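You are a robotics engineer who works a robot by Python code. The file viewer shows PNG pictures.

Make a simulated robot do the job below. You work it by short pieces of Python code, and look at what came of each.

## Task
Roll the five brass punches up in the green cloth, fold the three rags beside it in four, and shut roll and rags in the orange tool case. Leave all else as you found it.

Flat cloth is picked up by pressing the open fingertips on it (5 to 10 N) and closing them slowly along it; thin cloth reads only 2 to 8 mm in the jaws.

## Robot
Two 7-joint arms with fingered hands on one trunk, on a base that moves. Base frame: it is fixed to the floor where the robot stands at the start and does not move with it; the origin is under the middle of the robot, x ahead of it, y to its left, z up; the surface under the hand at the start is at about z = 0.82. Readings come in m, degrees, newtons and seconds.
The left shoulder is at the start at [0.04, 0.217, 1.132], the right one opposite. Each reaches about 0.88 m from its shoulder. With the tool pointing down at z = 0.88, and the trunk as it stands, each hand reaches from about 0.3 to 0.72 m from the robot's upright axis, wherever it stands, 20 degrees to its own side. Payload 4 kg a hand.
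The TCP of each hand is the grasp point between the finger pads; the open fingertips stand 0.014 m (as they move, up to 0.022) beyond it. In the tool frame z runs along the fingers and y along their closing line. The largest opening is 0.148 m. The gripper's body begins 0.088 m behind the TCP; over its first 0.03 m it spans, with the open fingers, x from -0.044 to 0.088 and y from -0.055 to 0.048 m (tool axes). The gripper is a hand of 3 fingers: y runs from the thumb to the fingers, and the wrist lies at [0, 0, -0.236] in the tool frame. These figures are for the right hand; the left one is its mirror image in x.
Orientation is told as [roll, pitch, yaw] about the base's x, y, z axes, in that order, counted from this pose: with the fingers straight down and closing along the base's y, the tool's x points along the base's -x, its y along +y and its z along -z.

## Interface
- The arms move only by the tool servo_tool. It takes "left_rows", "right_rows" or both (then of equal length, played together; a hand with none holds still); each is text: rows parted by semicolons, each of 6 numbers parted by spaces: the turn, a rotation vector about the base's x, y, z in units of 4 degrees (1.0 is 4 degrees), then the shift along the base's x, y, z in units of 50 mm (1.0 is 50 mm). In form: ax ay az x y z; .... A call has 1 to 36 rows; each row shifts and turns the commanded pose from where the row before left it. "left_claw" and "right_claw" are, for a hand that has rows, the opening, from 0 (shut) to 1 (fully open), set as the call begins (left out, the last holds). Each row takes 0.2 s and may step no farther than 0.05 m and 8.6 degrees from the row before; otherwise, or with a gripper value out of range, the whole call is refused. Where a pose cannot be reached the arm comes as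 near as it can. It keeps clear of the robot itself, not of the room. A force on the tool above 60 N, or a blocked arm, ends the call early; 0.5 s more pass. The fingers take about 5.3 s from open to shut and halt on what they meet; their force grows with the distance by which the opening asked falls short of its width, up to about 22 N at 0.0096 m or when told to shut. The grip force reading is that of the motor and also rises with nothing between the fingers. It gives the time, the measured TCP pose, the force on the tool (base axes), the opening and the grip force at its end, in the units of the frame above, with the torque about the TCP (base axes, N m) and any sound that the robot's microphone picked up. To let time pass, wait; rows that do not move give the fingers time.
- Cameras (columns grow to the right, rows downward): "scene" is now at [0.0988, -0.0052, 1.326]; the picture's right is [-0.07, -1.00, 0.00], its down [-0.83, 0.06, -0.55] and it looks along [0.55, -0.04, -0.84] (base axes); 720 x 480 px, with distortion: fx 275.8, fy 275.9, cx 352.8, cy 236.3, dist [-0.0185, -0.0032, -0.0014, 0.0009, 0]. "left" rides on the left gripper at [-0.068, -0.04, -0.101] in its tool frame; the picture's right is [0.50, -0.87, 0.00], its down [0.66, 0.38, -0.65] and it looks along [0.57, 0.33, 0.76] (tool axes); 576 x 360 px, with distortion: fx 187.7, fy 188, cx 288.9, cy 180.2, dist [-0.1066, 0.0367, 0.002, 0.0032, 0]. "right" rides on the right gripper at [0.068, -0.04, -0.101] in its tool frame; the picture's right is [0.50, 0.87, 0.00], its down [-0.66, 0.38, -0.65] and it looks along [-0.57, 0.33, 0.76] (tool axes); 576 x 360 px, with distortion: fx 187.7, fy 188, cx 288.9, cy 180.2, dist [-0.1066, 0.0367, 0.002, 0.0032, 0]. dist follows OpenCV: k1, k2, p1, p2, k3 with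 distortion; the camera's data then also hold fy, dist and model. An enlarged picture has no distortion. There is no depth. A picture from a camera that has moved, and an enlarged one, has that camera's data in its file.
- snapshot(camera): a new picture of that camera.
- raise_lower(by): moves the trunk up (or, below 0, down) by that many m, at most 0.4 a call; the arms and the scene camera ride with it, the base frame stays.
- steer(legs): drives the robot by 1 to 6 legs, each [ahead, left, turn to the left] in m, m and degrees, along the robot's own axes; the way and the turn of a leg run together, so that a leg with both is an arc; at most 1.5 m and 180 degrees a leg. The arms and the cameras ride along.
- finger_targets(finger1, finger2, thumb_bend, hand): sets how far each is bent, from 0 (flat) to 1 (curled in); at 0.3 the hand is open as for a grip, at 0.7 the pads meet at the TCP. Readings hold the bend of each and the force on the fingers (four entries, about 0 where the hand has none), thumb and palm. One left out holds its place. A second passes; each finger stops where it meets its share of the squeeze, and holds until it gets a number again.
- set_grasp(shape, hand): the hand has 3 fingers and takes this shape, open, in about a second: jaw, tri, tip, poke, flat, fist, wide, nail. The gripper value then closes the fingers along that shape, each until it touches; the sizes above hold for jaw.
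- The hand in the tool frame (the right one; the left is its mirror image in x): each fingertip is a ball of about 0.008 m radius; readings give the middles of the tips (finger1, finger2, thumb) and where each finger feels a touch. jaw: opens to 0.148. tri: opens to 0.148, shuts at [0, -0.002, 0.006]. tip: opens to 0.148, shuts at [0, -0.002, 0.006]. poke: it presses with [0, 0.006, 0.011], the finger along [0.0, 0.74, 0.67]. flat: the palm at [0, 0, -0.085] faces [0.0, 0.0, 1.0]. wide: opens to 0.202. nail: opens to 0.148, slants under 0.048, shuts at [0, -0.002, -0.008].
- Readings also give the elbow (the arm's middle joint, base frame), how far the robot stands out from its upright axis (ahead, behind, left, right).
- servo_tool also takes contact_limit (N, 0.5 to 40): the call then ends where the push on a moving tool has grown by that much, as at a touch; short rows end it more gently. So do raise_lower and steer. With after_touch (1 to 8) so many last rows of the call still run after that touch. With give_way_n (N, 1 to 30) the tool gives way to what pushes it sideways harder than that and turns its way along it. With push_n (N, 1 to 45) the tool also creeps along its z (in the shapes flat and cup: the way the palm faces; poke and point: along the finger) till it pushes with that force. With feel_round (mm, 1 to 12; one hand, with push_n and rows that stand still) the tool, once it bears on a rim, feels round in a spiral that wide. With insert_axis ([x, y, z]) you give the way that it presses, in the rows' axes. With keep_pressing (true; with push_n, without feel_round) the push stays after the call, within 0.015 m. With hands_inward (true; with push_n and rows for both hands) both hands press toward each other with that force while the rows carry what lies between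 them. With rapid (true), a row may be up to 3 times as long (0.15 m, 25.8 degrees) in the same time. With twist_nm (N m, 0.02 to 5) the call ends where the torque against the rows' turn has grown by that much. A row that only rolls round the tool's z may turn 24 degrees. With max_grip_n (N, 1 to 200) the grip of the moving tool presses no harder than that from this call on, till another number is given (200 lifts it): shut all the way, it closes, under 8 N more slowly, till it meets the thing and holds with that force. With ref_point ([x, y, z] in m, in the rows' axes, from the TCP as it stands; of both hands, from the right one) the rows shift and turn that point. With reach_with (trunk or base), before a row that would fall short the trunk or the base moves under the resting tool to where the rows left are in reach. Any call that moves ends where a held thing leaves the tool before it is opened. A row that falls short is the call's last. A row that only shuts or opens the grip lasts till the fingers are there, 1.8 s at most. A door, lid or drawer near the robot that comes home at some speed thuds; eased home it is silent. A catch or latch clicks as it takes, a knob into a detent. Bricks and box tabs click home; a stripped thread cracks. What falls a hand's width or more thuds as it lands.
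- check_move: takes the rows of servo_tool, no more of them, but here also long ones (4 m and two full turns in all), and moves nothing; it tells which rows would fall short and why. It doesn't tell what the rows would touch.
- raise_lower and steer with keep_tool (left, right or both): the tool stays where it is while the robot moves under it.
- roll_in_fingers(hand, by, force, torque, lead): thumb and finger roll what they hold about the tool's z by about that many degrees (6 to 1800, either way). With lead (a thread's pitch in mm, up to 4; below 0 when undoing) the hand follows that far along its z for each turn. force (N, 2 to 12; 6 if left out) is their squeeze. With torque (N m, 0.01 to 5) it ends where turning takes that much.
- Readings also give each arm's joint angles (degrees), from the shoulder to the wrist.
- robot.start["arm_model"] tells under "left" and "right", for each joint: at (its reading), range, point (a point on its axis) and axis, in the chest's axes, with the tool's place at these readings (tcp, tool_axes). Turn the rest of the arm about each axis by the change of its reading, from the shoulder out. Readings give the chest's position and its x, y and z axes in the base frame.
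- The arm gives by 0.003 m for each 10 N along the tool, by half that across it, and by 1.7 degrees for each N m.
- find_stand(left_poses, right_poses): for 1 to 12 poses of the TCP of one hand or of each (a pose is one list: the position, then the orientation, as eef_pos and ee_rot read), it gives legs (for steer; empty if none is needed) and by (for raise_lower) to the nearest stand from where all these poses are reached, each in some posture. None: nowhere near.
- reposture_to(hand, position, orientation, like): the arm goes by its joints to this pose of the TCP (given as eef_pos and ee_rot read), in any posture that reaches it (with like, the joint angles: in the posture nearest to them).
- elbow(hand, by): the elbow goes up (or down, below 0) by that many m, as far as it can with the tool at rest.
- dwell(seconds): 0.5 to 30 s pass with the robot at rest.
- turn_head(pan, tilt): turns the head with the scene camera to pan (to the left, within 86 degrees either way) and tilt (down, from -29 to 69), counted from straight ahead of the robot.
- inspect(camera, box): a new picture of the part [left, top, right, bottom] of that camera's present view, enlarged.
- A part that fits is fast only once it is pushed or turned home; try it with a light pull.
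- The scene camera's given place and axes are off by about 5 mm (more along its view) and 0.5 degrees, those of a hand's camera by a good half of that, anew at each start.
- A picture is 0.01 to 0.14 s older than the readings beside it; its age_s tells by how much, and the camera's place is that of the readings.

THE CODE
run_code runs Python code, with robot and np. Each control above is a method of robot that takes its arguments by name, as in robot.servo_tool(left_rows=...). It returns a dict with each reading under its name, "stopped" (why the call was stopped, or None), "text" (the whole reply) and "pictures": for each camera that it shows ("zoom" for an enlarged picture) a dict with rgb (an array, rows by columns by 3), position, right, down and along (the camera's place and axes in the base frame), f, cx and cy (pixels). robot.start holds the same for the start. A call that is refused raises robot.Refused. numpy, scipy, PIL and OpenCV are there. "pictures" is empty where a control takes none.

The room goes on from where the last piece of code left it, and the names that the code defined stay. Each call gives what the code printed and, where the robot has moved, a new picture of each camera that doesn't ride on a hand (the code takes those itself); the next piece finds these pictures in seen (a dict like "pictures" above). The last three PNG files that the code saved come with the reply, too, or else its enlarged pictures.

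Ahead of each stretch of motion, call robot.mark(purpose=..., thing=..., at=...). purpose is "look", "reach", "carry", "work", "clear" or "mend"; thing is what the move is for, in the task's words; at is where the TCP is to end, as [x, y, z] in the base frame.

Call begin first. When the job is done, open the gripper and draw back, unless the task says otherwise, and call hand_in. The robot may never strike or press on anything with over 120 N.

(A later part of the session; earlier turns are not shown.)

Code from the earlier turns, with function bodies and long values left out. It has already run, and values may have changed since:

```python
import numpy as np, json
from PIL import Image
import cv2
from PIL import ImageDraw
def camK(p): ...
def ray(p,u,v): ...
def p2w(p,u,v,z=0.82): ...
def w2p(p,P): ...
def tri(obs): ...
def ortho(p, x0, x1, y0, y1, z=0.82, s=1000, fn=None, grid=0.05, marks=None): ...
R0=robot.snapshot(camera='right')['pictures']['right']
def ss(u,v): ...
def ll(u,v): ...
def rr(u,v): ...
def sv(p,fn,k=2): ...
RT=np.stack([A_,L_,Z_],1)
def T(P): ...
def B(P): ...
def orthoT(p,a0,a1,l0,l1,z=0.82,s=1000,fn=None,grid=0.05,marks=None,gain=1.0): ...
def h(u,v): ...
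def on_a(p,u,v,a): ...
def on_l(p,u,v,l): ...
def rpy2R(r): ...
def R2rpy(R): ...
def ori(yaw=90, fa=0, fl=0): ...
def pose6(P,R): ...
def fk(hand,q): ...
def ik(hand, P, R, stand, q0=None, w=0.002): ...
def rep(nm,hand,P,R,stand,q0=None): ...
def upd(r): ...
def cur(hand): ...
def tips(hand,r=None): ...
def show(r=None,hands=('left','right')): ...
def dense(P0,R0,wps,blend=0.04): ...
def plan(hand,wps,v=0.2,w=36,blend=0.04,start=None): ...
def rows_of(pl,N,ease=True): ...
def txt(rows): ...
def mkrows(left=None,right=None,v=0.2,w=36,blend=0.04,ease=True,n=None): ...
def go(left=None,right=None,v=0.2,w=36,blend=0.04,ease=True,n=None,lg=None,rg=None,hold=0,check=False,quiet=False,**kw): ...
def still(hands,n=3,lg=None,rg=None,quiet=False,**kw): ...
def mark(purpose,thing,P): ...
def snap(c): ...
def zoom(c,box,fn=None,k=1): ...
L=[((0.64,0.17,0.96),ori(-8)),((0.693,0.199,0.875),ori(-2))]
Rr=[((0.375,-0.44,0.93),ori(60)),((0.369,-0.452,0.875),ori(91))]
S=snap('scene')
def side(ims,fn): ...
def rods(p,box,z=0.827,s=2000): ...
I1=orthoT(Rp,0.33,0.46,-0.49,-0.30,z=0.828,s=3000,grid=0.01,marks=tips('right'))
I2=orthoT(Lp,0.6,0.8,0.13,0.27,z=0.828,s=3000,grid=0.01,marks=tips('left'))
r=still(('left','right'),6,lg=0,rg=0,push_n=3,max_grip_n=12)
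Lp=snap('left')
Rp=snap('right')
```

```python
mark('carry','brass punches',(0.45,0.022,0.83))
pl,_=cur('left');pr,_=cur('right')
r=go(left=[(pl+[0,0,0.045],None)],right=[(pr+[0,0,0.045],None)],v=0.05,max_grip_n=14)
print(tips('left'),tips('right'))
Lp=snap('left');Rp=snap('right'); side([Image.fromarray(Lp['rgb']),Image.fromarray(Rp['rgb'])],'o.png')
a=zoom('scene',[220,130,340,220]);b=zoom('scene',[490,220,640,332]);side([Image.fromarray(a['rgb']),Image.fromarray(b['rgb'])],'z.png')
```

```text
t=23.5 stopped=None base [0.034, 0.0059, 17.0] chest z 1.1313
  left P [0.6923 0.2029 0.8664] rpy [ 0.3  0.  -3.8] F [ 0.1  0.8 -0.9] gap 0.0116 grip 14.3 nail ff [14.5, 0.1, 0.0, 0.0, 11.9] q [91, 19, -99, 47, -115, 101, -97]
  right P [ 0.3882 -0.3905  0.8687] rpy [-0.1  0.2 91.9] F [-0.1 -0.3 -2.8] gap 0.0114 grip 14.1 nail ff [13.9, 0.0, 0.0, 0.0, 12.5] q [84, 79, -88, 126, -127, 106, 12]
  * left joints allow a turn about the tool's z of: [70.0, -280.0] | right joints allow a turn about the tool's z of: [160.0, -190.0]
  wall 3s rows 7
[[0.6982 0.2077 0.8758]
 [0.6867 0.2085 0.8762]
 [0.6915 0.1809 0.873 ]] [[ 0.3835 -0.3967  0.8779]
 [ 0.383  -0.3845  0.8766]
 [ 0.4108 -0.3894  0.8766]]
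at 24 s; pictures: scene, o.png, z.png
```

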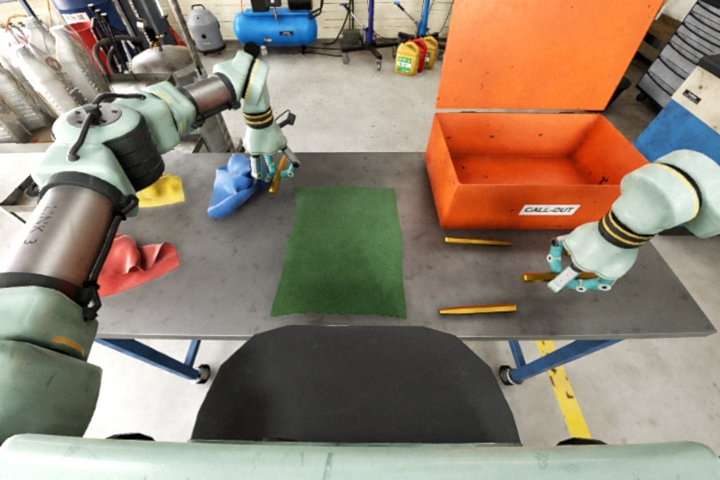

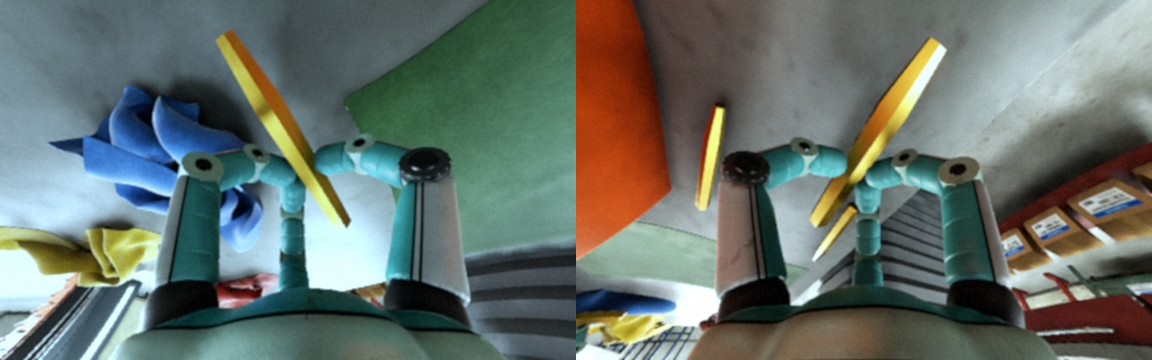

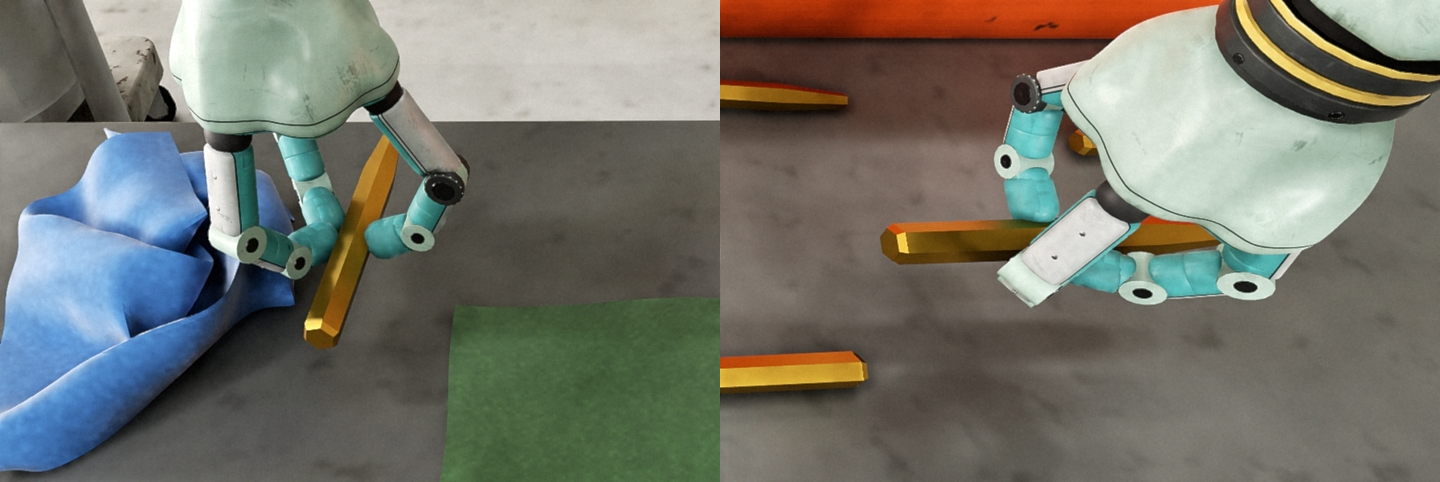

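```python
mark('carry','brass punches',(0.442,0.027,0.828))
L=[((0.62,0.21,0.89),ori(30)),((0.52,0.24,0.89),ori(90))]
Rr=[((0.40,-0.30,0.89),ori(91)),((0.442,0.027,0.875),ori(90)),((0.442,0.027,0.834),ori(90))]
go(left=L,right=Rr,check=True)
r=go(left=L,right=Rr,v=0.18)
r=go(right=[((0.442,0.027,0.8265),ori(90))],v=0.03,hold=1)
Rp=snap('right'); orthoT(Rp,0.33,0.56,-0.13,0.18,z=0.831,s=3000,grid=0.01,marks=tips('right'),fn='o.png')
```

```text
check 15 every row is in reach
left fingertips at the last pose, as now bent (base frame): [[0.422, 0.384, 0.899], [0.425, 0.373, 0.9], [0.449, 0.386, 0.897]]
right fingertips at the last pose, as now bent (base frame): [[0.412, 0.146, 0.843], [0.408, 0.158, 0.842], [0.437, 0.16, 0.842]]
t=28.0 stopped=None base [0.034, 0.0059, 17.0] chest z 1.1306
  left P [0.5196 0.2402 0.8896] rpy [-0.1 -0.  90.1] F [-0.  -0.1 -1.9] gap 0.0116 grip 13.6 nail ff [14.6, 0.0, 0.0, 0.0, 11.9] q [85, 47, -83, 106, -131, 115, 21]
  right P [0.4413 0.0269 0.8334] rpy [-0.   0.1 89.8] F [ 0.3  0.1 -2.3] gap 0.0111 grip 14.2 nail ff [14.1, 0.1, 0.0, 0.0, 12.8] q [79, 10, -88, 106, -138, 113, 58]
  * left joints allow a turn about the tool's z of: [200.0, -170.0] | right joints allow a turn about the tool's z of: [130.0, -250.0]
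  wall 7s rows 15
t=29.0 stopped=None base [0.034, 0.0059, 17.0] chest z 1.1306
  right P [0.4415 0.0267 0.8272] rpy [ 0.1  0.2 90.4] F [ 0.3 -0.2 -1.6] gap 0.0111 grip 14.4 nail ff [14.9, 0.0, 0.1, 0.0, 13.0] q [79, 10, -89, 106, -138, 113, 58]
  * right joints allow a turn about the tool's z of: [130.0, -250.0]
  wall 2s rows 4
at 29 s; pictures: scene, o.png
```

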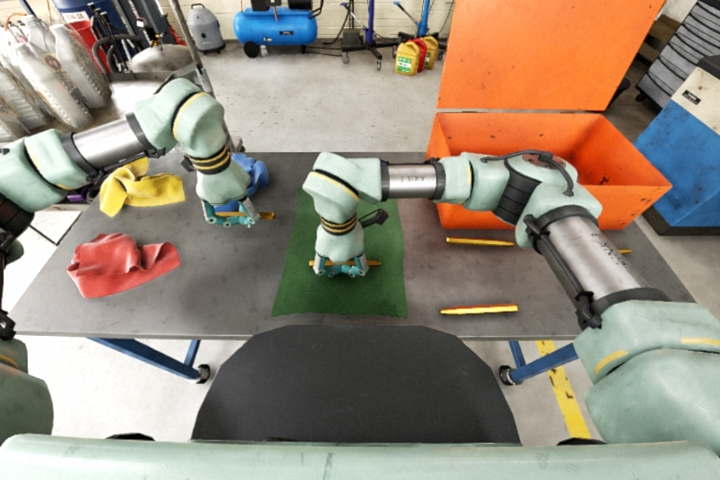

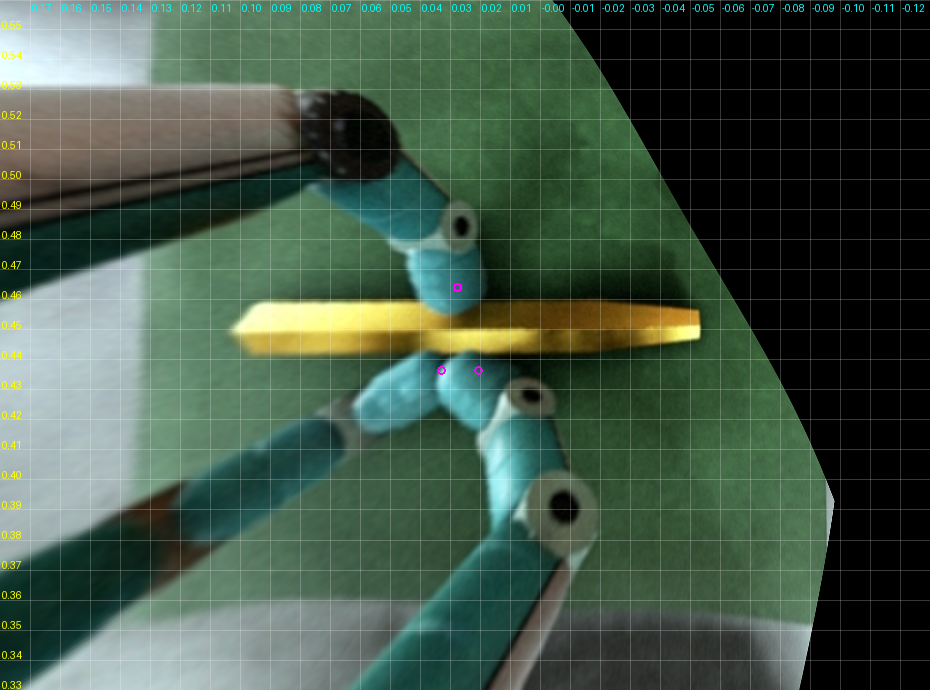

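```python
mark('clear','brass punches',(0.442,0.027,0.87))
r=still('right',3,rg=0.036)
mark('reach','brass punches',(0.346,-0.244,0.845))
Rr=[((0.4415,0.027,0.885),ori(90)),((0.40,-0.20,0.89),ori(92)),((0.346,-0.244,0.87),ori(92.8)),((0.346,-0.244,0.848),ori(92.8))]
L=[((0.50,0.22,0.89),ori(90)),((0.462,0.10,0.885),ori(90))]
go(left=L,right=Rr,check=True)
r=go(left=L,right=Rr,rg=0.042,v=0.18,blend=0.03)
Lp=snap('left');Rp=snap('right');S=snap('scene')
I1=orthoT(Lp,0.39,0.52,-0.08,0.12,z=0.831,s=3000,grid=0.01);I2=orthoT(Rp,0.29,0.42,-0.34,-0.14,z=0.827,s=3000,grid=0.01,marks=tips('right'));side([I1,I2],'o.png')
rods(S,(0.31,0.545,-0.68,0.15),z=0.829)
```

```text
t=30.5 stopped=None base [0.034, 0.0059, 17.0] chest z 1.1306
  right P [0.4415 0.0266 0.8268] rpy [ 0.1  0.2 90.4] F [-0.  -0.1  0.5] gap 0.0367 grip 0.1 nail ff [0.0, 0.0, 0.0, 0.1, 0.0] q [79, 10, -89, 106, -138, 113, 58]
  * right joints allow a turn about the tool's z of: [130.0, -250.0]
check 11 every row is in reach
left fingertips at the last pose, as now bent (base frame): [[0.407, 0.233, 0.894], [0.411, 0.222, 0.895], [0.435, 0.236, 0.892]]
right fingertips at the last pose, as now bent (base frame): [[0.397, -0.158, 0.856], [0.382, -0.116, 0.856], [0.427, -0.125, 0.856]]
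t=34.2 stopped=None base [0.034, 0.0059, 17.0] chest z 1.1306
  left P [0.4622 0.0997 0.8851] rpy [-0.1 -0.1 90.1] F [-0.4  0.3 -1.9] gap 0.0116 grip 14.0 nail ff [14.7, 0.0, 0.0, 0.0, 11.9] q [83, 30, -82, 116, -135, 119, 44]
  right P [ 0.3468 -0.2436  0.8478] rpy [ 0.1 -0.4 92.5] F [-0.  -0.1  0.5] gap 0.0405 grip 0.1 nail ff [0.0, 0.1, 0.0, 0.0, 0.0] q [79, 59, -88, 143, -135, 109, 46]
  * left joints allow a turn about the tool's z of: [230.0, -150.0] | right joints allow a turn about the tool's z of: [150.0, -240.0]
  wall 4s rows 12
  rod c [0.5244 0.0424] ends [0.5227 0.0282] [0.5262 0.058 ] dir 83.3 len 0.030 w 0.0137
  rod c [ 0.5113 -0.2902] ends [ 0.518  -0.2124] [ 0.5044 -0.3708] dir 85.1 len 0.159 w 0.0158
  rod c [ 0.4337 -0.3604] ends [ 0.4727 -0.3294] [ 0.4052 -0.383 ] dir 38.4 len 0.086 w 0.0076
  rod c [ 0.4396 -0.3783] ends [ 0.4611 -0.3487] [ 0.4201 -0.4052] dir 54.0 len 0.070 w 0.0057
  rod c [0.4513 0.0201] ends [ 0.452  -0.0612] [0.4506 0.0953] dir 90.5 len 0.157 w 0.0182
  rod c [ 0.3518 -0.2756] ends [ 0.3435 -0.2508] [ 0.3594 -0.2984] dir 108.5 len 0.050 w 0.0097
  rod c [ 0.3466 -0.191 ] ends [ 0.3443 -0.1655] [ 0.3493 -0.221 ] dir 95.2 len 0.056 w 0.0114
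at 34 s; pictures: scene, o.png
```

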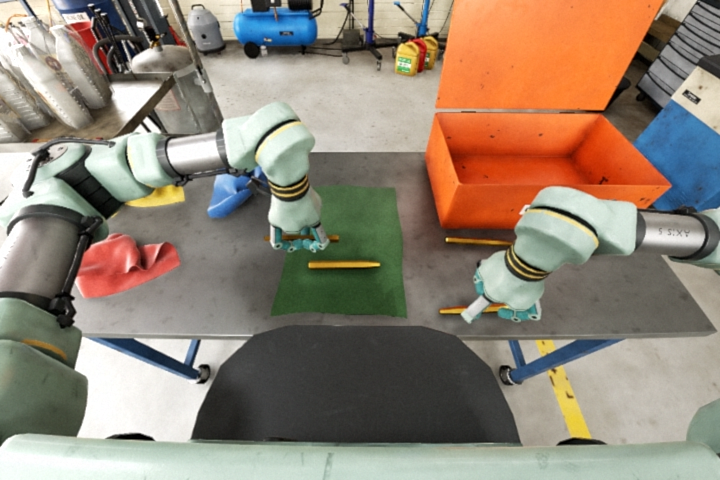

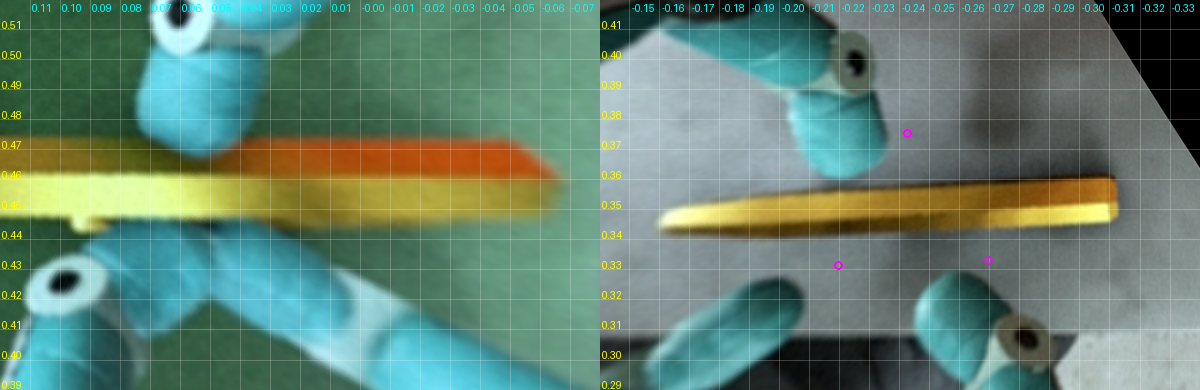

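```python
mark('carry','brass punches',(0.462,0.015,0.841))
r=go(left=[((0.462,0.015,0.865),ori(90)),((0.462,0.015,0.8405),ori(90))],right=[((0.3445,-0.242,0.825),ori(92.8))],v=0.1,blend=0.02,hold=1)
mark('reach','brass punches',(0.3445,-0.242,0.823))
r=still('right',3,push_n=3)
r=still('right',6,rg=0,push_n=3,max_grip_n=14)
print(tips('right'))
mark('clear','brass punches',(0.50,0.24,0.92))
r=still('left',3,lg=0.034)
pr,_=cur('right')
r=go(left=[((0.462,0.015,0.885),ori(90)),((0.47,0.16,0.91),ori(90)),((0.47,0.26,0.92),ori(90))],right=[(pr+[0,0,0.05],None)],v=0.18)
S=snap('scene');rods(S,(0.31,0.545,-0.68,0.15),z=0.829)
zoom('scene',[280,225,410,312],'z.png');sv(snap('right'),'r.png',1)
```

```text
t=36.3 stopped=None base [0.034, 0.0059, 17.0] chest z 1.1306
  left P [0.4618 0.015  0.84  ] rpy [-0.1 -0.2 90.2] F [-0.2  1.1 -1.4] gap 0.0114 grip 14.6 nail ff [0.0, 0.1, 0.0, 0.0, 12.1] q [78, 17, -85, 107, -139, 116, 51]
  right P [ 0.3449 -0.2424  0.8253] rpy [ 0.2  0.  93. ] F [-0.2 -0.3  0.3] gap 0.0405 grip 0.0 nail ff [0.1, 0.1, 0.0, 0.0, 0.0] q [76, 58, -90, 142, -139, 108, 47]
  * left joints allow a turn about the tool's z of: [240.0, -140.0] | right joints allow a turn about the tool's z of: [150.0, -240.0]
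  wall 3s rows 9
t=37.3 stopped=None base [0.034, 0.0059, 17.0] chest z 1.1306
  right P [ 0.3447 -0.2423  0.8227] rpy [ 0.2  0.  93. ] F [ 0.4 -0.1  0.3] gap 0.0405 grip 0.0 nail ff [0.0, 0.1, 0.0, 0.0, 0.0] q [75, 58, -90, 142, -139, 107, 47]
  * right joints allow a turn about the tool's z of: [150.0, -240.0]
t=40.2 stopped=None base [0.034, 0.0059, 17.0] chest z 1.1306
  right P [ 0.3445 -0.2418  0.823 ] rpy [ 0.1  0.  93. ] F [-0.4 -0.4  2.9] gap 0.012 grip 5.3 nail ff [7.5, 7.0, 0.1, 0.0, 6.6] q [75, 58, -90, 142, -139, 107, 47]
  * right joints allow a turn about the tool's z of: [150.0, -240.0]
[[ 0.3401 -0.2492  0.8313]
 [ 0.3396 -0.2352  0.8312]
 [ 0.3666 -0.2414  0.8312]]
t=41.6 stopped=None base [0.034, 0.0059, 17.0] chest z 1.1307
  left P [0.4617 0.0151 0.8404] rpy [-0.2 -0.1 90.1] F [0.7 0.1 0.6] gap 0.0348 grip 0.1 nail ff [0.1, 0.1, 0.0, 0.1, 0.1] q [78, 17, -85, 107, -139, 116, 51]
  * left joints allow a turn about the tool's z of: [240.0, -140.0]
t=44.8 stopped=None base [0.034, 0.0059, 17.0] chest z 1.1299
  left P [0.4701 0.2597 0.92  ] rpy [ 0.3 -0.1 90.1] F [0.9 0.5 0.9] gap 0.0347 grip 0.2 nail ff [0.0, 0.0, 0.1, 0.1, 0.0] q [89, 54, -83, 116, -128, 118, 23]
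  right P [ 0.3442 -0.2418  0.8719] rpy [-0.2  0.1 92.9] F [ 0.5  0.  -2.7] gap 0.0116 grip 5.0 nail ff [6.9, 5.6, 0.0, 0.1, 5.0] q [82, 59, -86, 144, -132, 112, 46]
  * left joints allow a turn about the tool's z of: [200.0, -170.0] | right joints allow a turn about the tool's z of: [160.0, -240.0]
  wall 4s rows 10
  rod c [ 0.4649 -0.3837] ends [ 0.5381 -0.3691] [ 0.4253 -0.3916] dir 11.3 len 0.115 w 0.0091
  rod c [ 0.5126 -0.2804] ends [ 0.506  -0.3604] [ 0.5183 -0.2101] dir 85.3 len 0.151 w 0.0159
  rod c [ 0.4611 -0.4046] ends [ 0.4961 -0.3696] [ 0.4359 -0.4299] dir 45.1 len 0.085 w 0.0057
  rod c [ 0.4834 -0.592 ] ends [ 0.48   -0.5473] [ 0.4863 -0.6304] dir 94.3 len 0.083 w 0.0138
  rod c [0.4597 0.0171] ends [0.4583 0.0944] [ 0.461  -0.0619] dir 91.0 len 0.156 w 0.0334
  rod c [ 0.37   -0.2114] ends [ 0.3763 -0.2568] [ 0.366  -0.1824] dir 97.9 len 0.075 w 0.0098
at 45 s; pictures: scene, z.png, r.png
```

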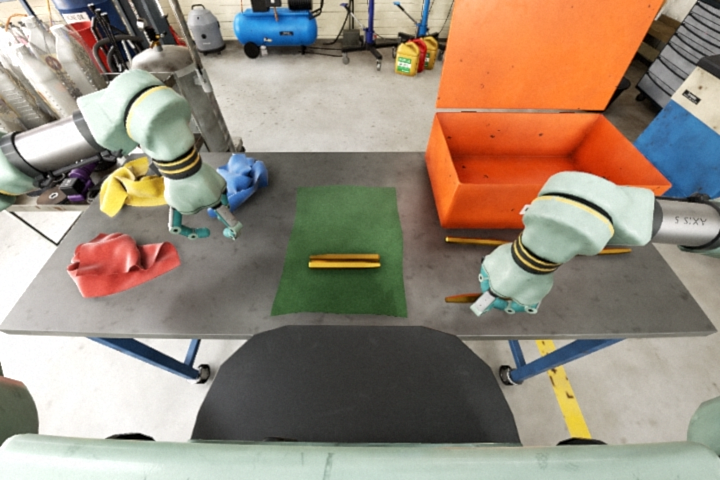

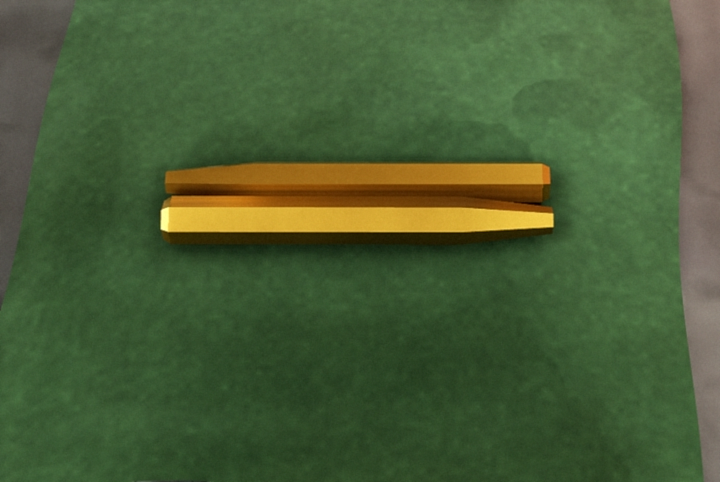

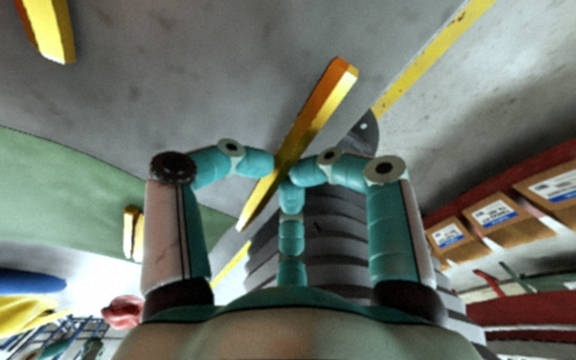

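```python
RpN=Rp
mark('carry','brass punches',(0.4775,0.013,0.84))
r=go(right=[((0.46,-0.05,0.885),ori(91)),((0.4775,0.013,0.868),ori(90.5)),((0.4775,0.013,0.84),ori(90.5))],v=0.18,blend=0.03,max_grip_n=14,hold=1)
mark('clear','brass punches',(0.4775,0.013,0.89))
r=still('right',3,rg=0.034)
Rp=snap('right')
def toolcam(p,hand='right'):
    q=dict(p); sx=1 if hand=='right' else -1
    P,R=cur(hand); Rb=RT@R
    for k in ('right','down','along'): q[k]=Rb.T@np.array(p[k])
    q['position']=Rb.T@(np.array(p['position'])-B(P)); return q
TC=toolcam(Rp); print(TC['position'],TC['along'])
def plane_view(q,fn=None,x=0.0):
    s=5000; ys=np.arange(-0.11,0.03,1/s); zs=np.arange(-0.10,0.03,1/s); Y,Z=np.meshgrid(ys,zs)
    uv=w2p(q,np.c_[np.full(Y.size,x),Y.ravel(),Z.ravel()]).reshape(Y.shape+(2,)).astype(np.float32)
    I=Image.fromarray(cv2.remap(q['rgb'],uv[...,0],uv[...,1],cv2.INTER_CUBIC));D=ImageDraw.Draw(I,'RGBA')
    for y in np.arange(-0.11,0.03,0.01): c=(y+0.11)*s; D.line([(c,0),(c,700)],fill=(255,255,255,60)); D.text((c+2,2),'%.2f'%y)
    for z in np.arange(-0.10,0.03,0.01): c=(z+0.10)*s; D.line([(0,c),(700,c)],fill=(255,255,255,60)); D.text((2,c+2),'%.2f'%z)
    return I
q2=dict(TC);q2['rgb']=R0['rgb']
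side([plane_view(TC,x=0.008),plane_view(q2,x=0.008)],'o.png')
```

```text
t=48.0 stopped=None base [0.034, 0.0059, 17.0] chest z 1.1299
  right P [0.4771 0.0125 0.8402] rpy [-0.2  0.2 90.7] F [ 0.5  0.3 -1.5] gap 0.0093 grip 13.6 nail ff [17.1, 0.0, 0.0, 0.1, 12.4] q [82, 12, -89, 100, -135, 111, 52]
  * right joints allow a turn about the tool's z of: [140.0, -230.0]
  wall 5s rows 12
t=49.4 stopped=None base [0.034, 0.0059, 17.0] chest z 1.1299
  right P [0.4773 0.0124 0.8402] rpy [-0.2  0.2 90.6] F [0.3 0.2 0.3] gap 0.0347 grip 0.1 nail ff [0.0, 0.1, 0.0, 0.0, 0.0] q [82, 12, -89, 100, -135, 111, 51]
  * right joints allow a turn about the tool's z of: [140.0, -230.0]
[ 0.068  -0.0399 -0.1015] [-0.5656  0.3271  0.7569]
at 49 s; pictures: scene, o.png
```

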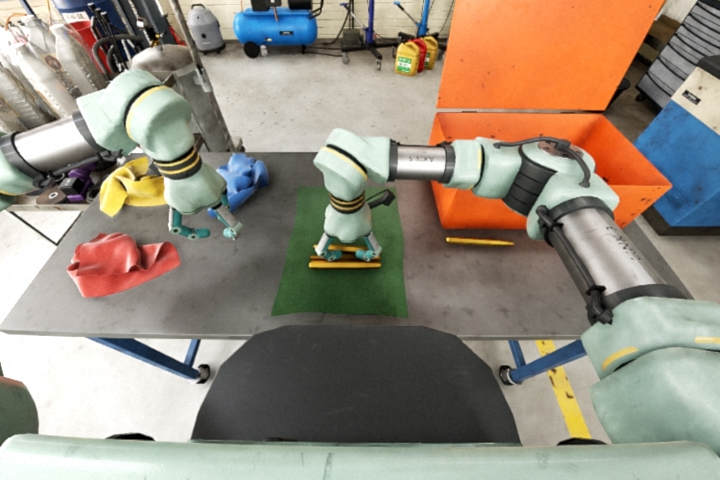

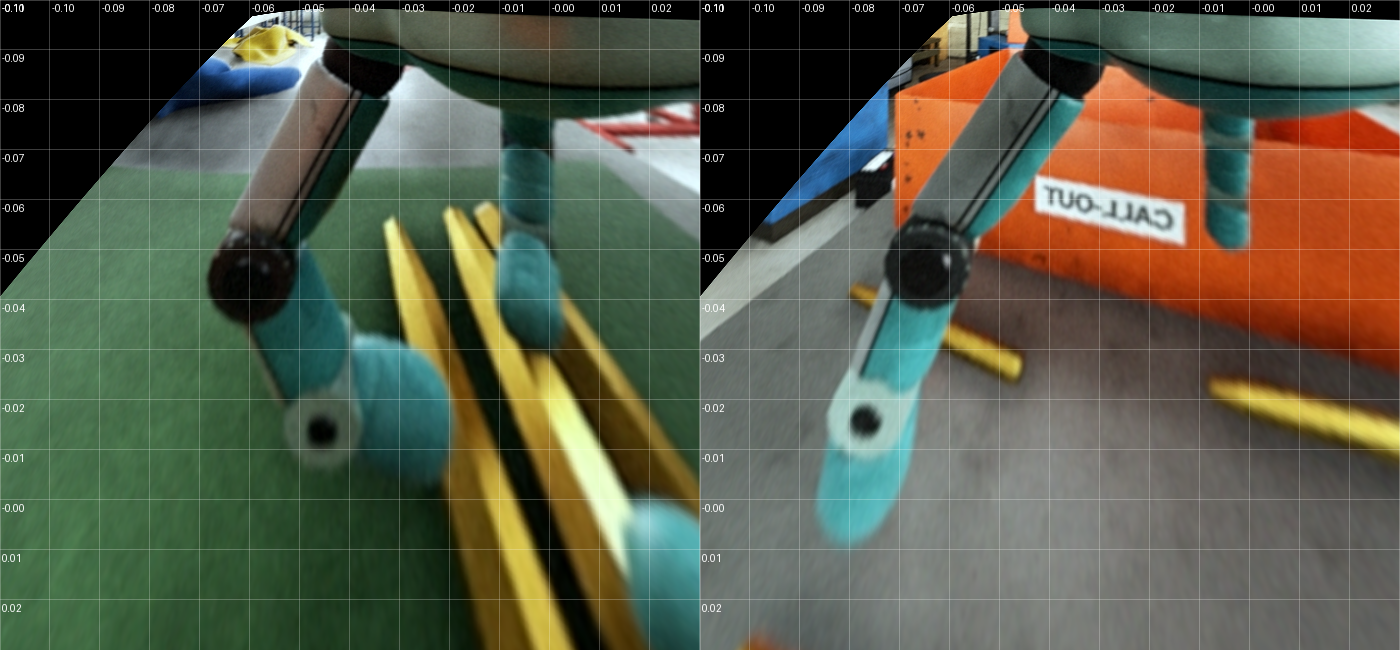

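```python
mark('reach','brass punches',(0.476,-0.538,0.845))
Rr=[((0.477,0.012,0.885),ori(90.6)),((0.44,-0.16,0.89),ori(91)),((0.45,-0.50,0.885),ori(93)),((0.470,-0.538,0.868),ori(93.5,3)),((0.474,-0.538,0.847),ori(93.5,3))]
go(right=Rr,check=True)
r=go(right=Rr,rg=0.036,v=0.22,blend=0.03)
Rp=snap('right');S=snap('scene')
orthoT(Rp,0.43,0.58,-0.65,-0.44,z=0.826,s=3500,grid=0.01,marks=tips('right'),fn='o.png')
zoom('scene',[280,215,410,302],'z.png');rods(S,(0.31,0.545,-0.4,0.15),z=0.829)
```

```text
check 18 every row is in reach
right fingertips at the last pose, as now bent (base frame): [[0.605, -0.403, 0.854], [0.589, -0.362, 0.854], [0.633, -0.369, 0.856]]
t=53.9 stopped=None base [0.034, 0.0059, 17.0] chest z 1.1299
  right P [ 0.4742 -0.5374  0.847 ] rpy [-2.6  0.  93.5] F [ 0.4 -0.2  0.1] gap 0.0355 grip 0.1 nail ff [0.1, 0.0, 0.1, 0.0, 0.0] q [85, 77, -92, 90, -121, 96, -20]
  * right joints allow a turn about the tool's z of: [190.0, -150.0]
  wall 4s rows 16
  rod c [ 0.5117 -0.2845] ends [ 0.5163 -0.2102] [ 0.5064 -0.3683] dir 86.4 len 0.158 w 0.0193
  rod c [0.4708 0.0153] ends [0.4694 0.0956] [ 0.4722 -0.0655] dir 91.0 len 0.161 w 0.0477
at 54 s; pictures: scene, o.png, z.png
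```

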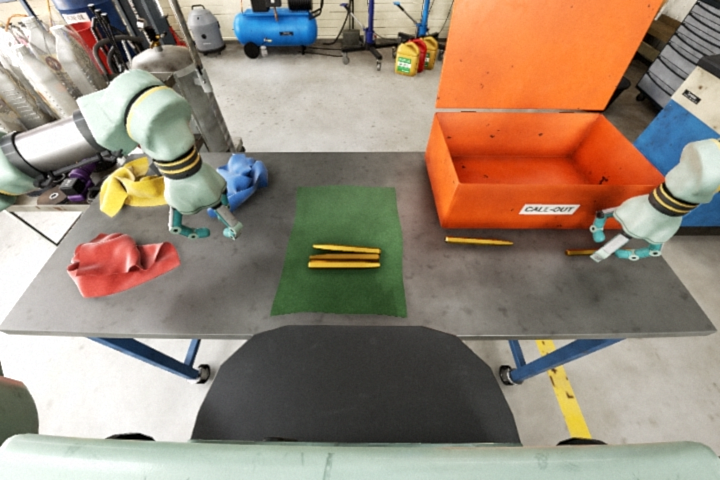

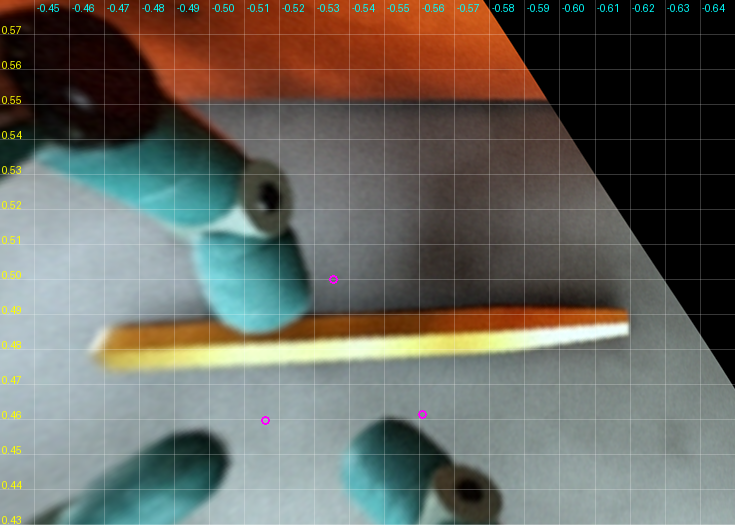

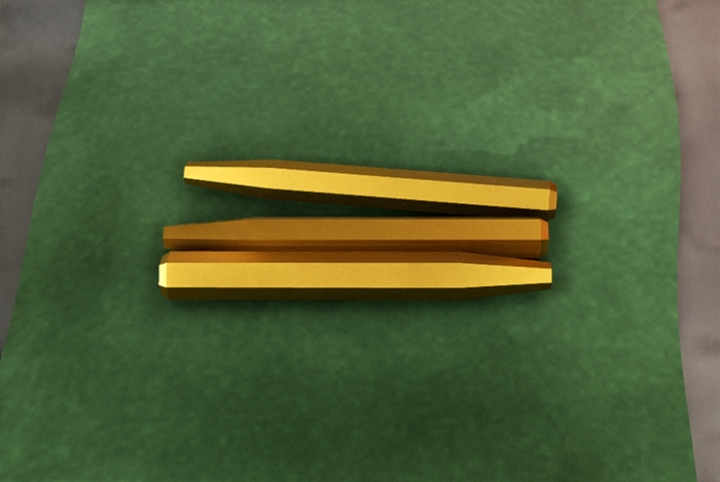

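```python
r=go(right=[((0.477,-0.537,0.8245),ori(93.4,1))],v=0.06,contact_limit=6)
r=still('right',3,push_n=3)
r=still('right',6,rg=0,push_n=3,max_grip_n=14)
print(tips('right'))
mark('carry','brass punches',(0.4525,0.026,0.843))
pr,_=cur('right')
r=go(right=[(pr+[-0.004,0,0.03],None)],v=0.05,max_grip_n=14)
sv(snap('right'),'r.png',1);print(tips('right'))
```

```text
t=55.2 stopped=None base [0.034, 0.0059, 17.0] chest z 1.1299
  right P [ 0.4775 -0.537   0.8245] rpy [-1.3  0.2 93.5] F [ 0.1 -0.1  0.3] gap 0.0355 grip 0.1 nail ff [0.0, 0.0, 0.0, 0.0, 0.1] q [82, 75, -92, 87, -120, 94, -19]
  * right joints allow a turn about the tool's z of: [190.0, -150.0]
  wall 1s rows 3
t=56.2 stopped=None base [0.034, 0.0059, 17.0] chest z 1.1299
  right P [ 0.4775 -0.5367  0.8219] rpy [-1.3  0.3 93.5] F [ 0.  -0.3  0.6] gap 0.0355 grip 0.0 nail ff [0.0, 0.1, 0.0, 0.0, 0.0] q [82, 75, -92, 87, -120, 93, -19]
  * right joints allow a turn about the tool's z of: [190.0, -150.0]
t=58.9 stopped=None base [0.034, 0.0059, 17.0] chest z 1.1299
  right P [ 0.4779 -0.5367  0.822 ] rpy [-1.4  0.3 93.5] F [0.4 0.4 3.5] gap 0.0093 grip 5.4 nail ff [8.8, 6.9, 0.1, 0.0, 6.6] q [82, 75, -92, 87, -120, 93, -19]
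  * right joints allow a turn about the tool's z of: [190.0, -150.0]
[[ 0.474  -0.543   0.8288]
 [ 0.4722 -0.5302  0.8297]
 [ 0.497  -0.5346  0.8304]]
t=60.3 stopped=None base [0.034, 0.0059, 17.0] chest z 1.1299
  right P [ 0.4735 -0.537   0.8507] rpy [-1.3  0.3 93.5] F [ 0.5 -0.3 -2.2] gap 0.0084 grip 5.2 nail ff [0.0, 0.1, 0.0, 0.1, 5.0] q [85, 76, -92, 89, -122, 99, -21]
  * right joints allow a turn about the tool's z of: [200.0, -150.0]
  wall 2s rows 5
[[ 0.47   -0.5425  0.8582]
 [ 0.4678 -0.5305  0.8584]
 [ 0.4918 -0.5367  0.8595]]
at 60 s; pictures: scene, r.png
```

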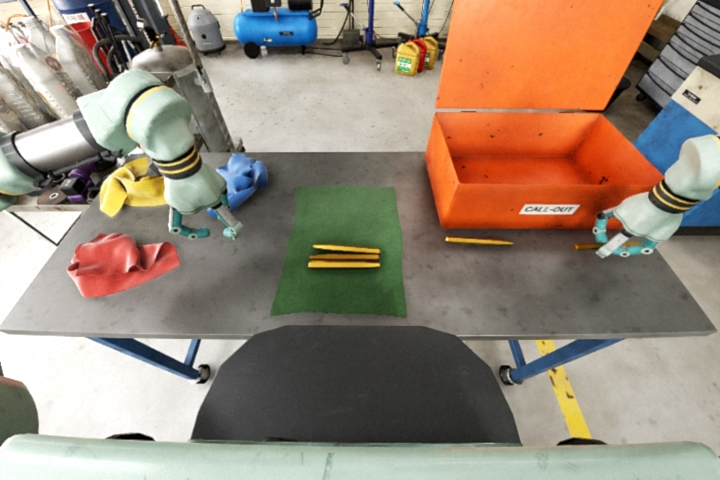

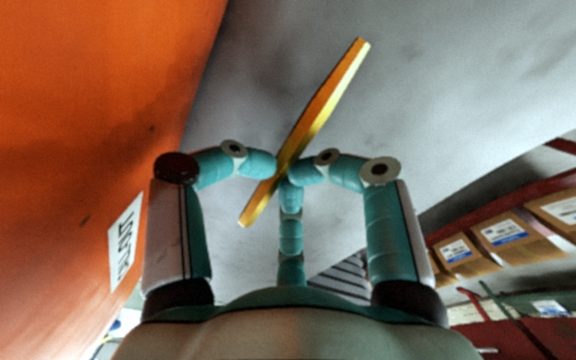

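```python
r=go(right=[((0.45,-0.47,0.885),ori(92)),((0.445,-0.12,0.89),ori(90.5)),((0.4525,0.026,0.872),ori(90.3)),((0.4525,0.026,0.842),ori(90.3))],v=0.2,blend=0.03,hold=1)
mark('clear','brass punches',(0.4525,0.026,0.89))
r=still('right',3,rg=0.034)
sv(snap('right'),'r.png',1)
```

```text
t=65.1 stopped=None base [0.034, 0.0059, 17.0] chest z 1.1276
  right P [0.4526 0.0262 0.8427] rpy [ 0.2 -0.2 90.3] F [ 0.1  0.1 -0.8] gap 0.0076 grip 13.8 nail ff [0.1, 0.0, 0.0, 0.0, 12.6] q [81, 10, -88, 104, -135, 112, 56]
  * right joints allow a turn about the tool's z of: [130.0, -240.0]
  wall 8s rows 18
t=66.7 stopped=None base [0.034, 0.0059, 17.0] chest z 1.1276
  right P [0.4525 0.0262 0.8423] rpy [ 0.2 -0.2 90.3] F [ 0.4 -0.2  0.5] gap 0.0335 grip 0.0 nail ff [0.0, 0.0, 0.1, 0.1, 0.0] q [81, 10, -88, 104, -135, 112, 56]
  * right joints allow a turn about the tool's z of: [130.0, -240.0]
at 67 s; pictures: scene, r.png
```

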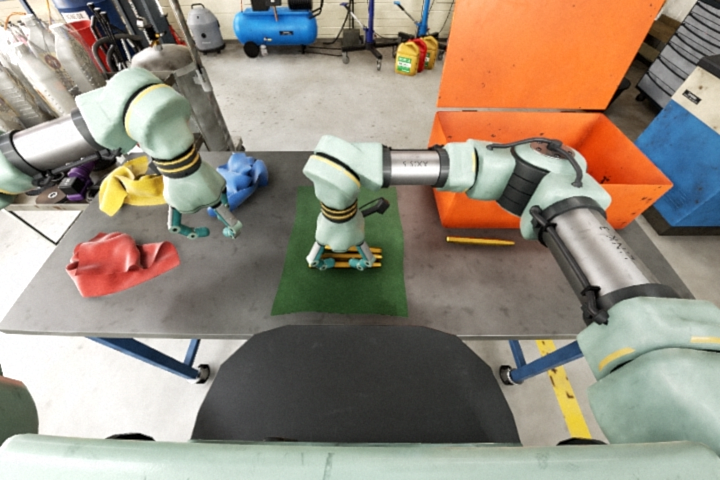

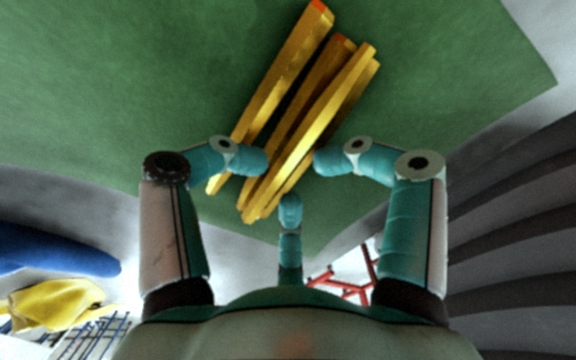

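```python
r=go(right=[((0.4525,0.026,0.895),ori(90))],v=0.15)
mark('reach','brass punches',(0.507,-0.277,0.862))
upd(robot.set_grasp(shape='jaw',hand='right'))
Rr=[((0.45,-0.15,0.90),ori(88,6)),((0.47,-0.277,0.89),ori(86,13))]
r=go(right=Rr,rg=0.042,v=0.1,hold=1)
r=go(right=[((0.502,-0.277,0.862),ori(86,13))],v=0.08,contact_limit=5)
print(r['right_fingertips'])
Rp=snap('right');S=snap('scene');TC['rgb']=Rp['rgb']
side([orthoT(Rp,0.45,0.6,-0.38,-0.18,z=0.827,s=3500,grid=0.01,marks=tips('right')),plane_view(TC,x=0.008)],'o.png')
a=zoom('scene',[280,215,410,302]);b=zoom('scene',[410,150,560,280]);side([Image.fromarray(a['rgb']),Image.fromarray(b['rgb'])],'z.png');rods(S,(0.31,0.545,-0.1,0.15),z=0.829)
```

```text
t=67.8 stopped=None base [0.034, 0.0059, 17.0] chest z 1.1329
  right P [0.4519 0.026  0.8952] rpy [-0.3  0.4 89.8] F [-0.2 -0.1 -0.5] gap 0.0335 grip 0.0 nail ff [0.1, 0.0, 0.0, 0.0, 0.0] q [86, 10, -85, 105, -133, 118, 55]
  * right joints allow a turn about the tool's z of: [140.0, -240.0]
  wall 1s rows 3
t=73.3 stopped=None base [0.034, 0.0059, 17.0] chest z 1.1329
  right P [ 0.4703 -0.2777  0.8891] rpy [-12.8  -1.2  86.2] F [ 0.8  0.4 -0.1] gap 0.0414 grip 0.2 jaw ff [0.0, 0.1, 0.0, 0.1, 0.0] q [84, 61, -85, 128, -137, 104, 38]
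  * right joints allow a turn about the tool's z of: [160.0, -230.0]
  wall 4s rows 18
t=75.7 stopped=stopped in row 4 (right hand): the force on the tool changed by as much as was asked; the commanded pose now lies on the row's line, as far along as the tool got base [0.034, 0.0059, 17.0] chest z 1.1329
  right P [ 0.4991 -0.277   0.864 ] rpy [-12.9  -1.1  86.2] F [0.6 0.  0.9] gap 0.0408 grip 0.1 jaw ff [0.0, 0.0, 0.0, 0.0, 0.0] q [81, 58, -86, 122, -139, 100, 37]
  * right joints allow a turn about the tool's z of: [160.0, -230.0] | stopped in row 4 (right hand): the force on the tool changed by as much as was asked; the commanded pose now lies on the row's line, as far along as the tool got
  wall 2s rows 4
[[0.0253, 0.0137, 0.0062], [-0.0244, 0.0134, 0.0059], [0.0007, -0.0297, 0.0061]]
  rod c [0.4705 0.016 ] ends [0.469  0.0951] [ 0.472  -0.0655] dir 91.1 len 0.161 w 0.0472
at 76 s; pictures: scene, o.png, z.png
```

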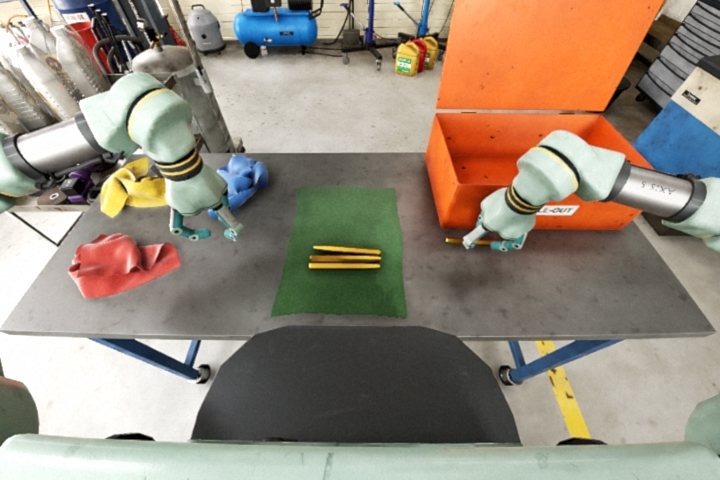

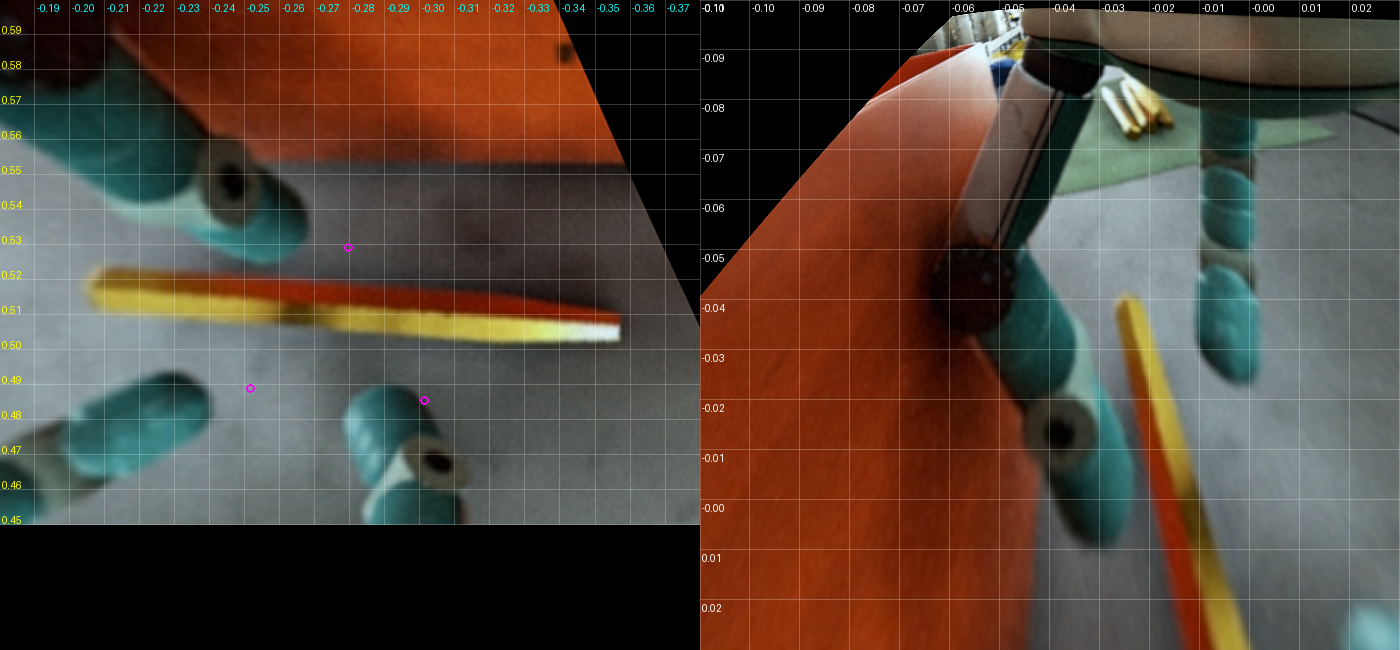

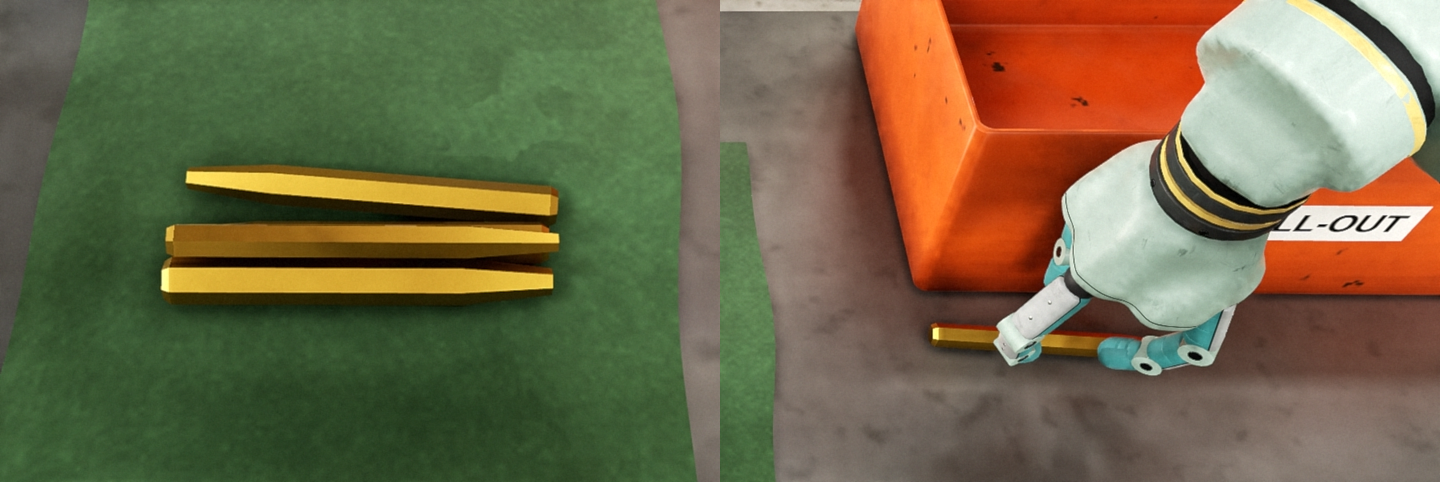

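```python
r=go(right=[((0.4975,-0.276,0.8395),ori(86.3,13.5))],v=0.04,contact_limit=6)
if not r['stopped']:
    r=go(right=[((0.485,-0.2755,0.8375),ori(86.3,5)),((0.476,-0.275,0.8365),ori(86.5,0))],v=0.03,w=15,blend=0.005)
print(tips('right'))
Rp=snap('right');orthoT(Rp,0.42,0.57,-0.38,-0.18,z=0.828,s=3500,grid=0.01,marks=tips('right'),fn='o.png')
```

```text
t=77.3 stopped=None base [0.0339, 0.0059, 17.0] chest z 1.1329
  right P [ 0.4975 -0.2756  0.8404] rpy [-13.3  -0.6  86.2] F [0.7 0.3 1.2] gap 0.042 grip 0.1 jaw ff [0.0, 0.0, 0.0, 0.0, 0.0] q [78, 58, -87, 122, -142, 98, 39]
  * right joints allow a turn about the tool's z of: [150.0, -240.0]
  wall 1s rows 5
t=79.2 stopped=None base [0.034, 0.0059, 17.0] chest z 1.1329
  right P [ 0.4755 -0.2747  0.8366] rpy [-0.1 -0.1 86.4] F [ 1.1 -0.3  0.7] gap 0.0408 grip 0.1 jaw ff [0.1, 0.0, 0.0, 0.0, 0.8] q [80, 55, -88, 114, -131, 105, 30]
  * right joints allow a turn about the tool's z of: [170.0, -210.0]
  wall 2s rows 7
[[ 0.4603 -0.299   0.8303]
 [ 0.4637 -0.2495  0.8307]
 [ 0.505  -0.2763  0.8311]]
at 79 s; pictures: scene, o.png
```

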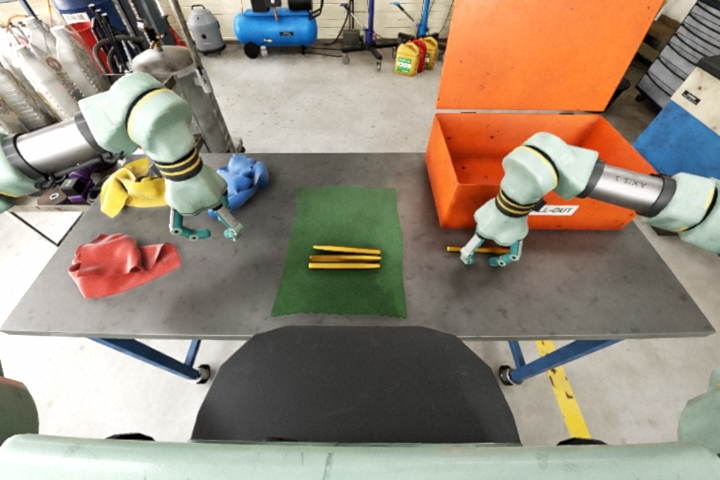

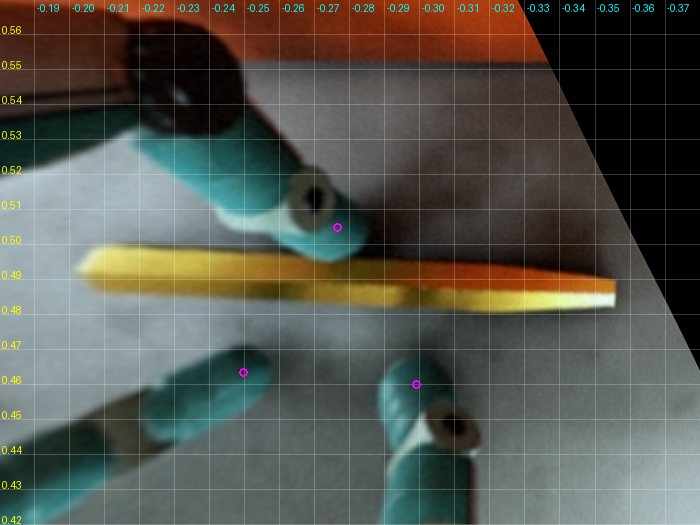

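```python
r=still('right',6,rg=0,push_n=2,max_grip_n=12)
print(tips('right'))
mark('carry','brass punches',(0.474,0.024,0.854))
pr,_=cur('right')
r=go(right=[(pr+[-0.004,0,0.03],None)],v=0.05,max_grip_n=12)
sv(snap('right'),'r.png',1);print(tips('right'))
```

```text
t=82.7 stopped=None base [0.034, 0.0059, 17.0] chest z 1.1329
  right P [ 0.476  -0.2746  0.8364] rpy [-0.1 -0.1 86.4] F [ 1.1 -0.3  2. ] gap 0.0184 grip 4.7 jaw ff [0.1, 0.0, 0.1, 0.1, 2.3] q [80, 55, -88, 114, -131, 105, 30]
  * right joints allow a turn about the tool's z of: [170.0, -210.0]
[[ 0.4738 -0.2809  0.8306]
 [ 0.4743 -0.2694  0.8314]
 [ 0.4999 -0.276   0.8315]]
t=83.9 stopped=stopped in row 4 (right hand): the held thing left the tool; the commanded pose is now the measured one base [0.0339, 0.0059, 17.0] chest z 1.1329
  right P [ 0.4727 -0.2749  0.8607] rpy [-0.2 -0.1 86.4] F [ 0.1 -0.3 -0.5] gap 0.0078 grip 0.0 jaw ff [0.0, 0.1, 0.0, 0.0, 0.0] q [83, 55, -87, 116, -130, 108, 30]
  * right joints allow a turn about the tool's z of: [170.0, -210.0] | stopped in row 4 (right hand): the held thing left the tool; the commanded pose is now the measured one
  wall 1s rows 5
[[ 0.4704 -0.2814  0.8534]
 [ 0.4716 -0.2681  0.8539]
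 [ 0.4924 -0.2761  0.8548]]
at 84 s; pictures: scene, r.png
```

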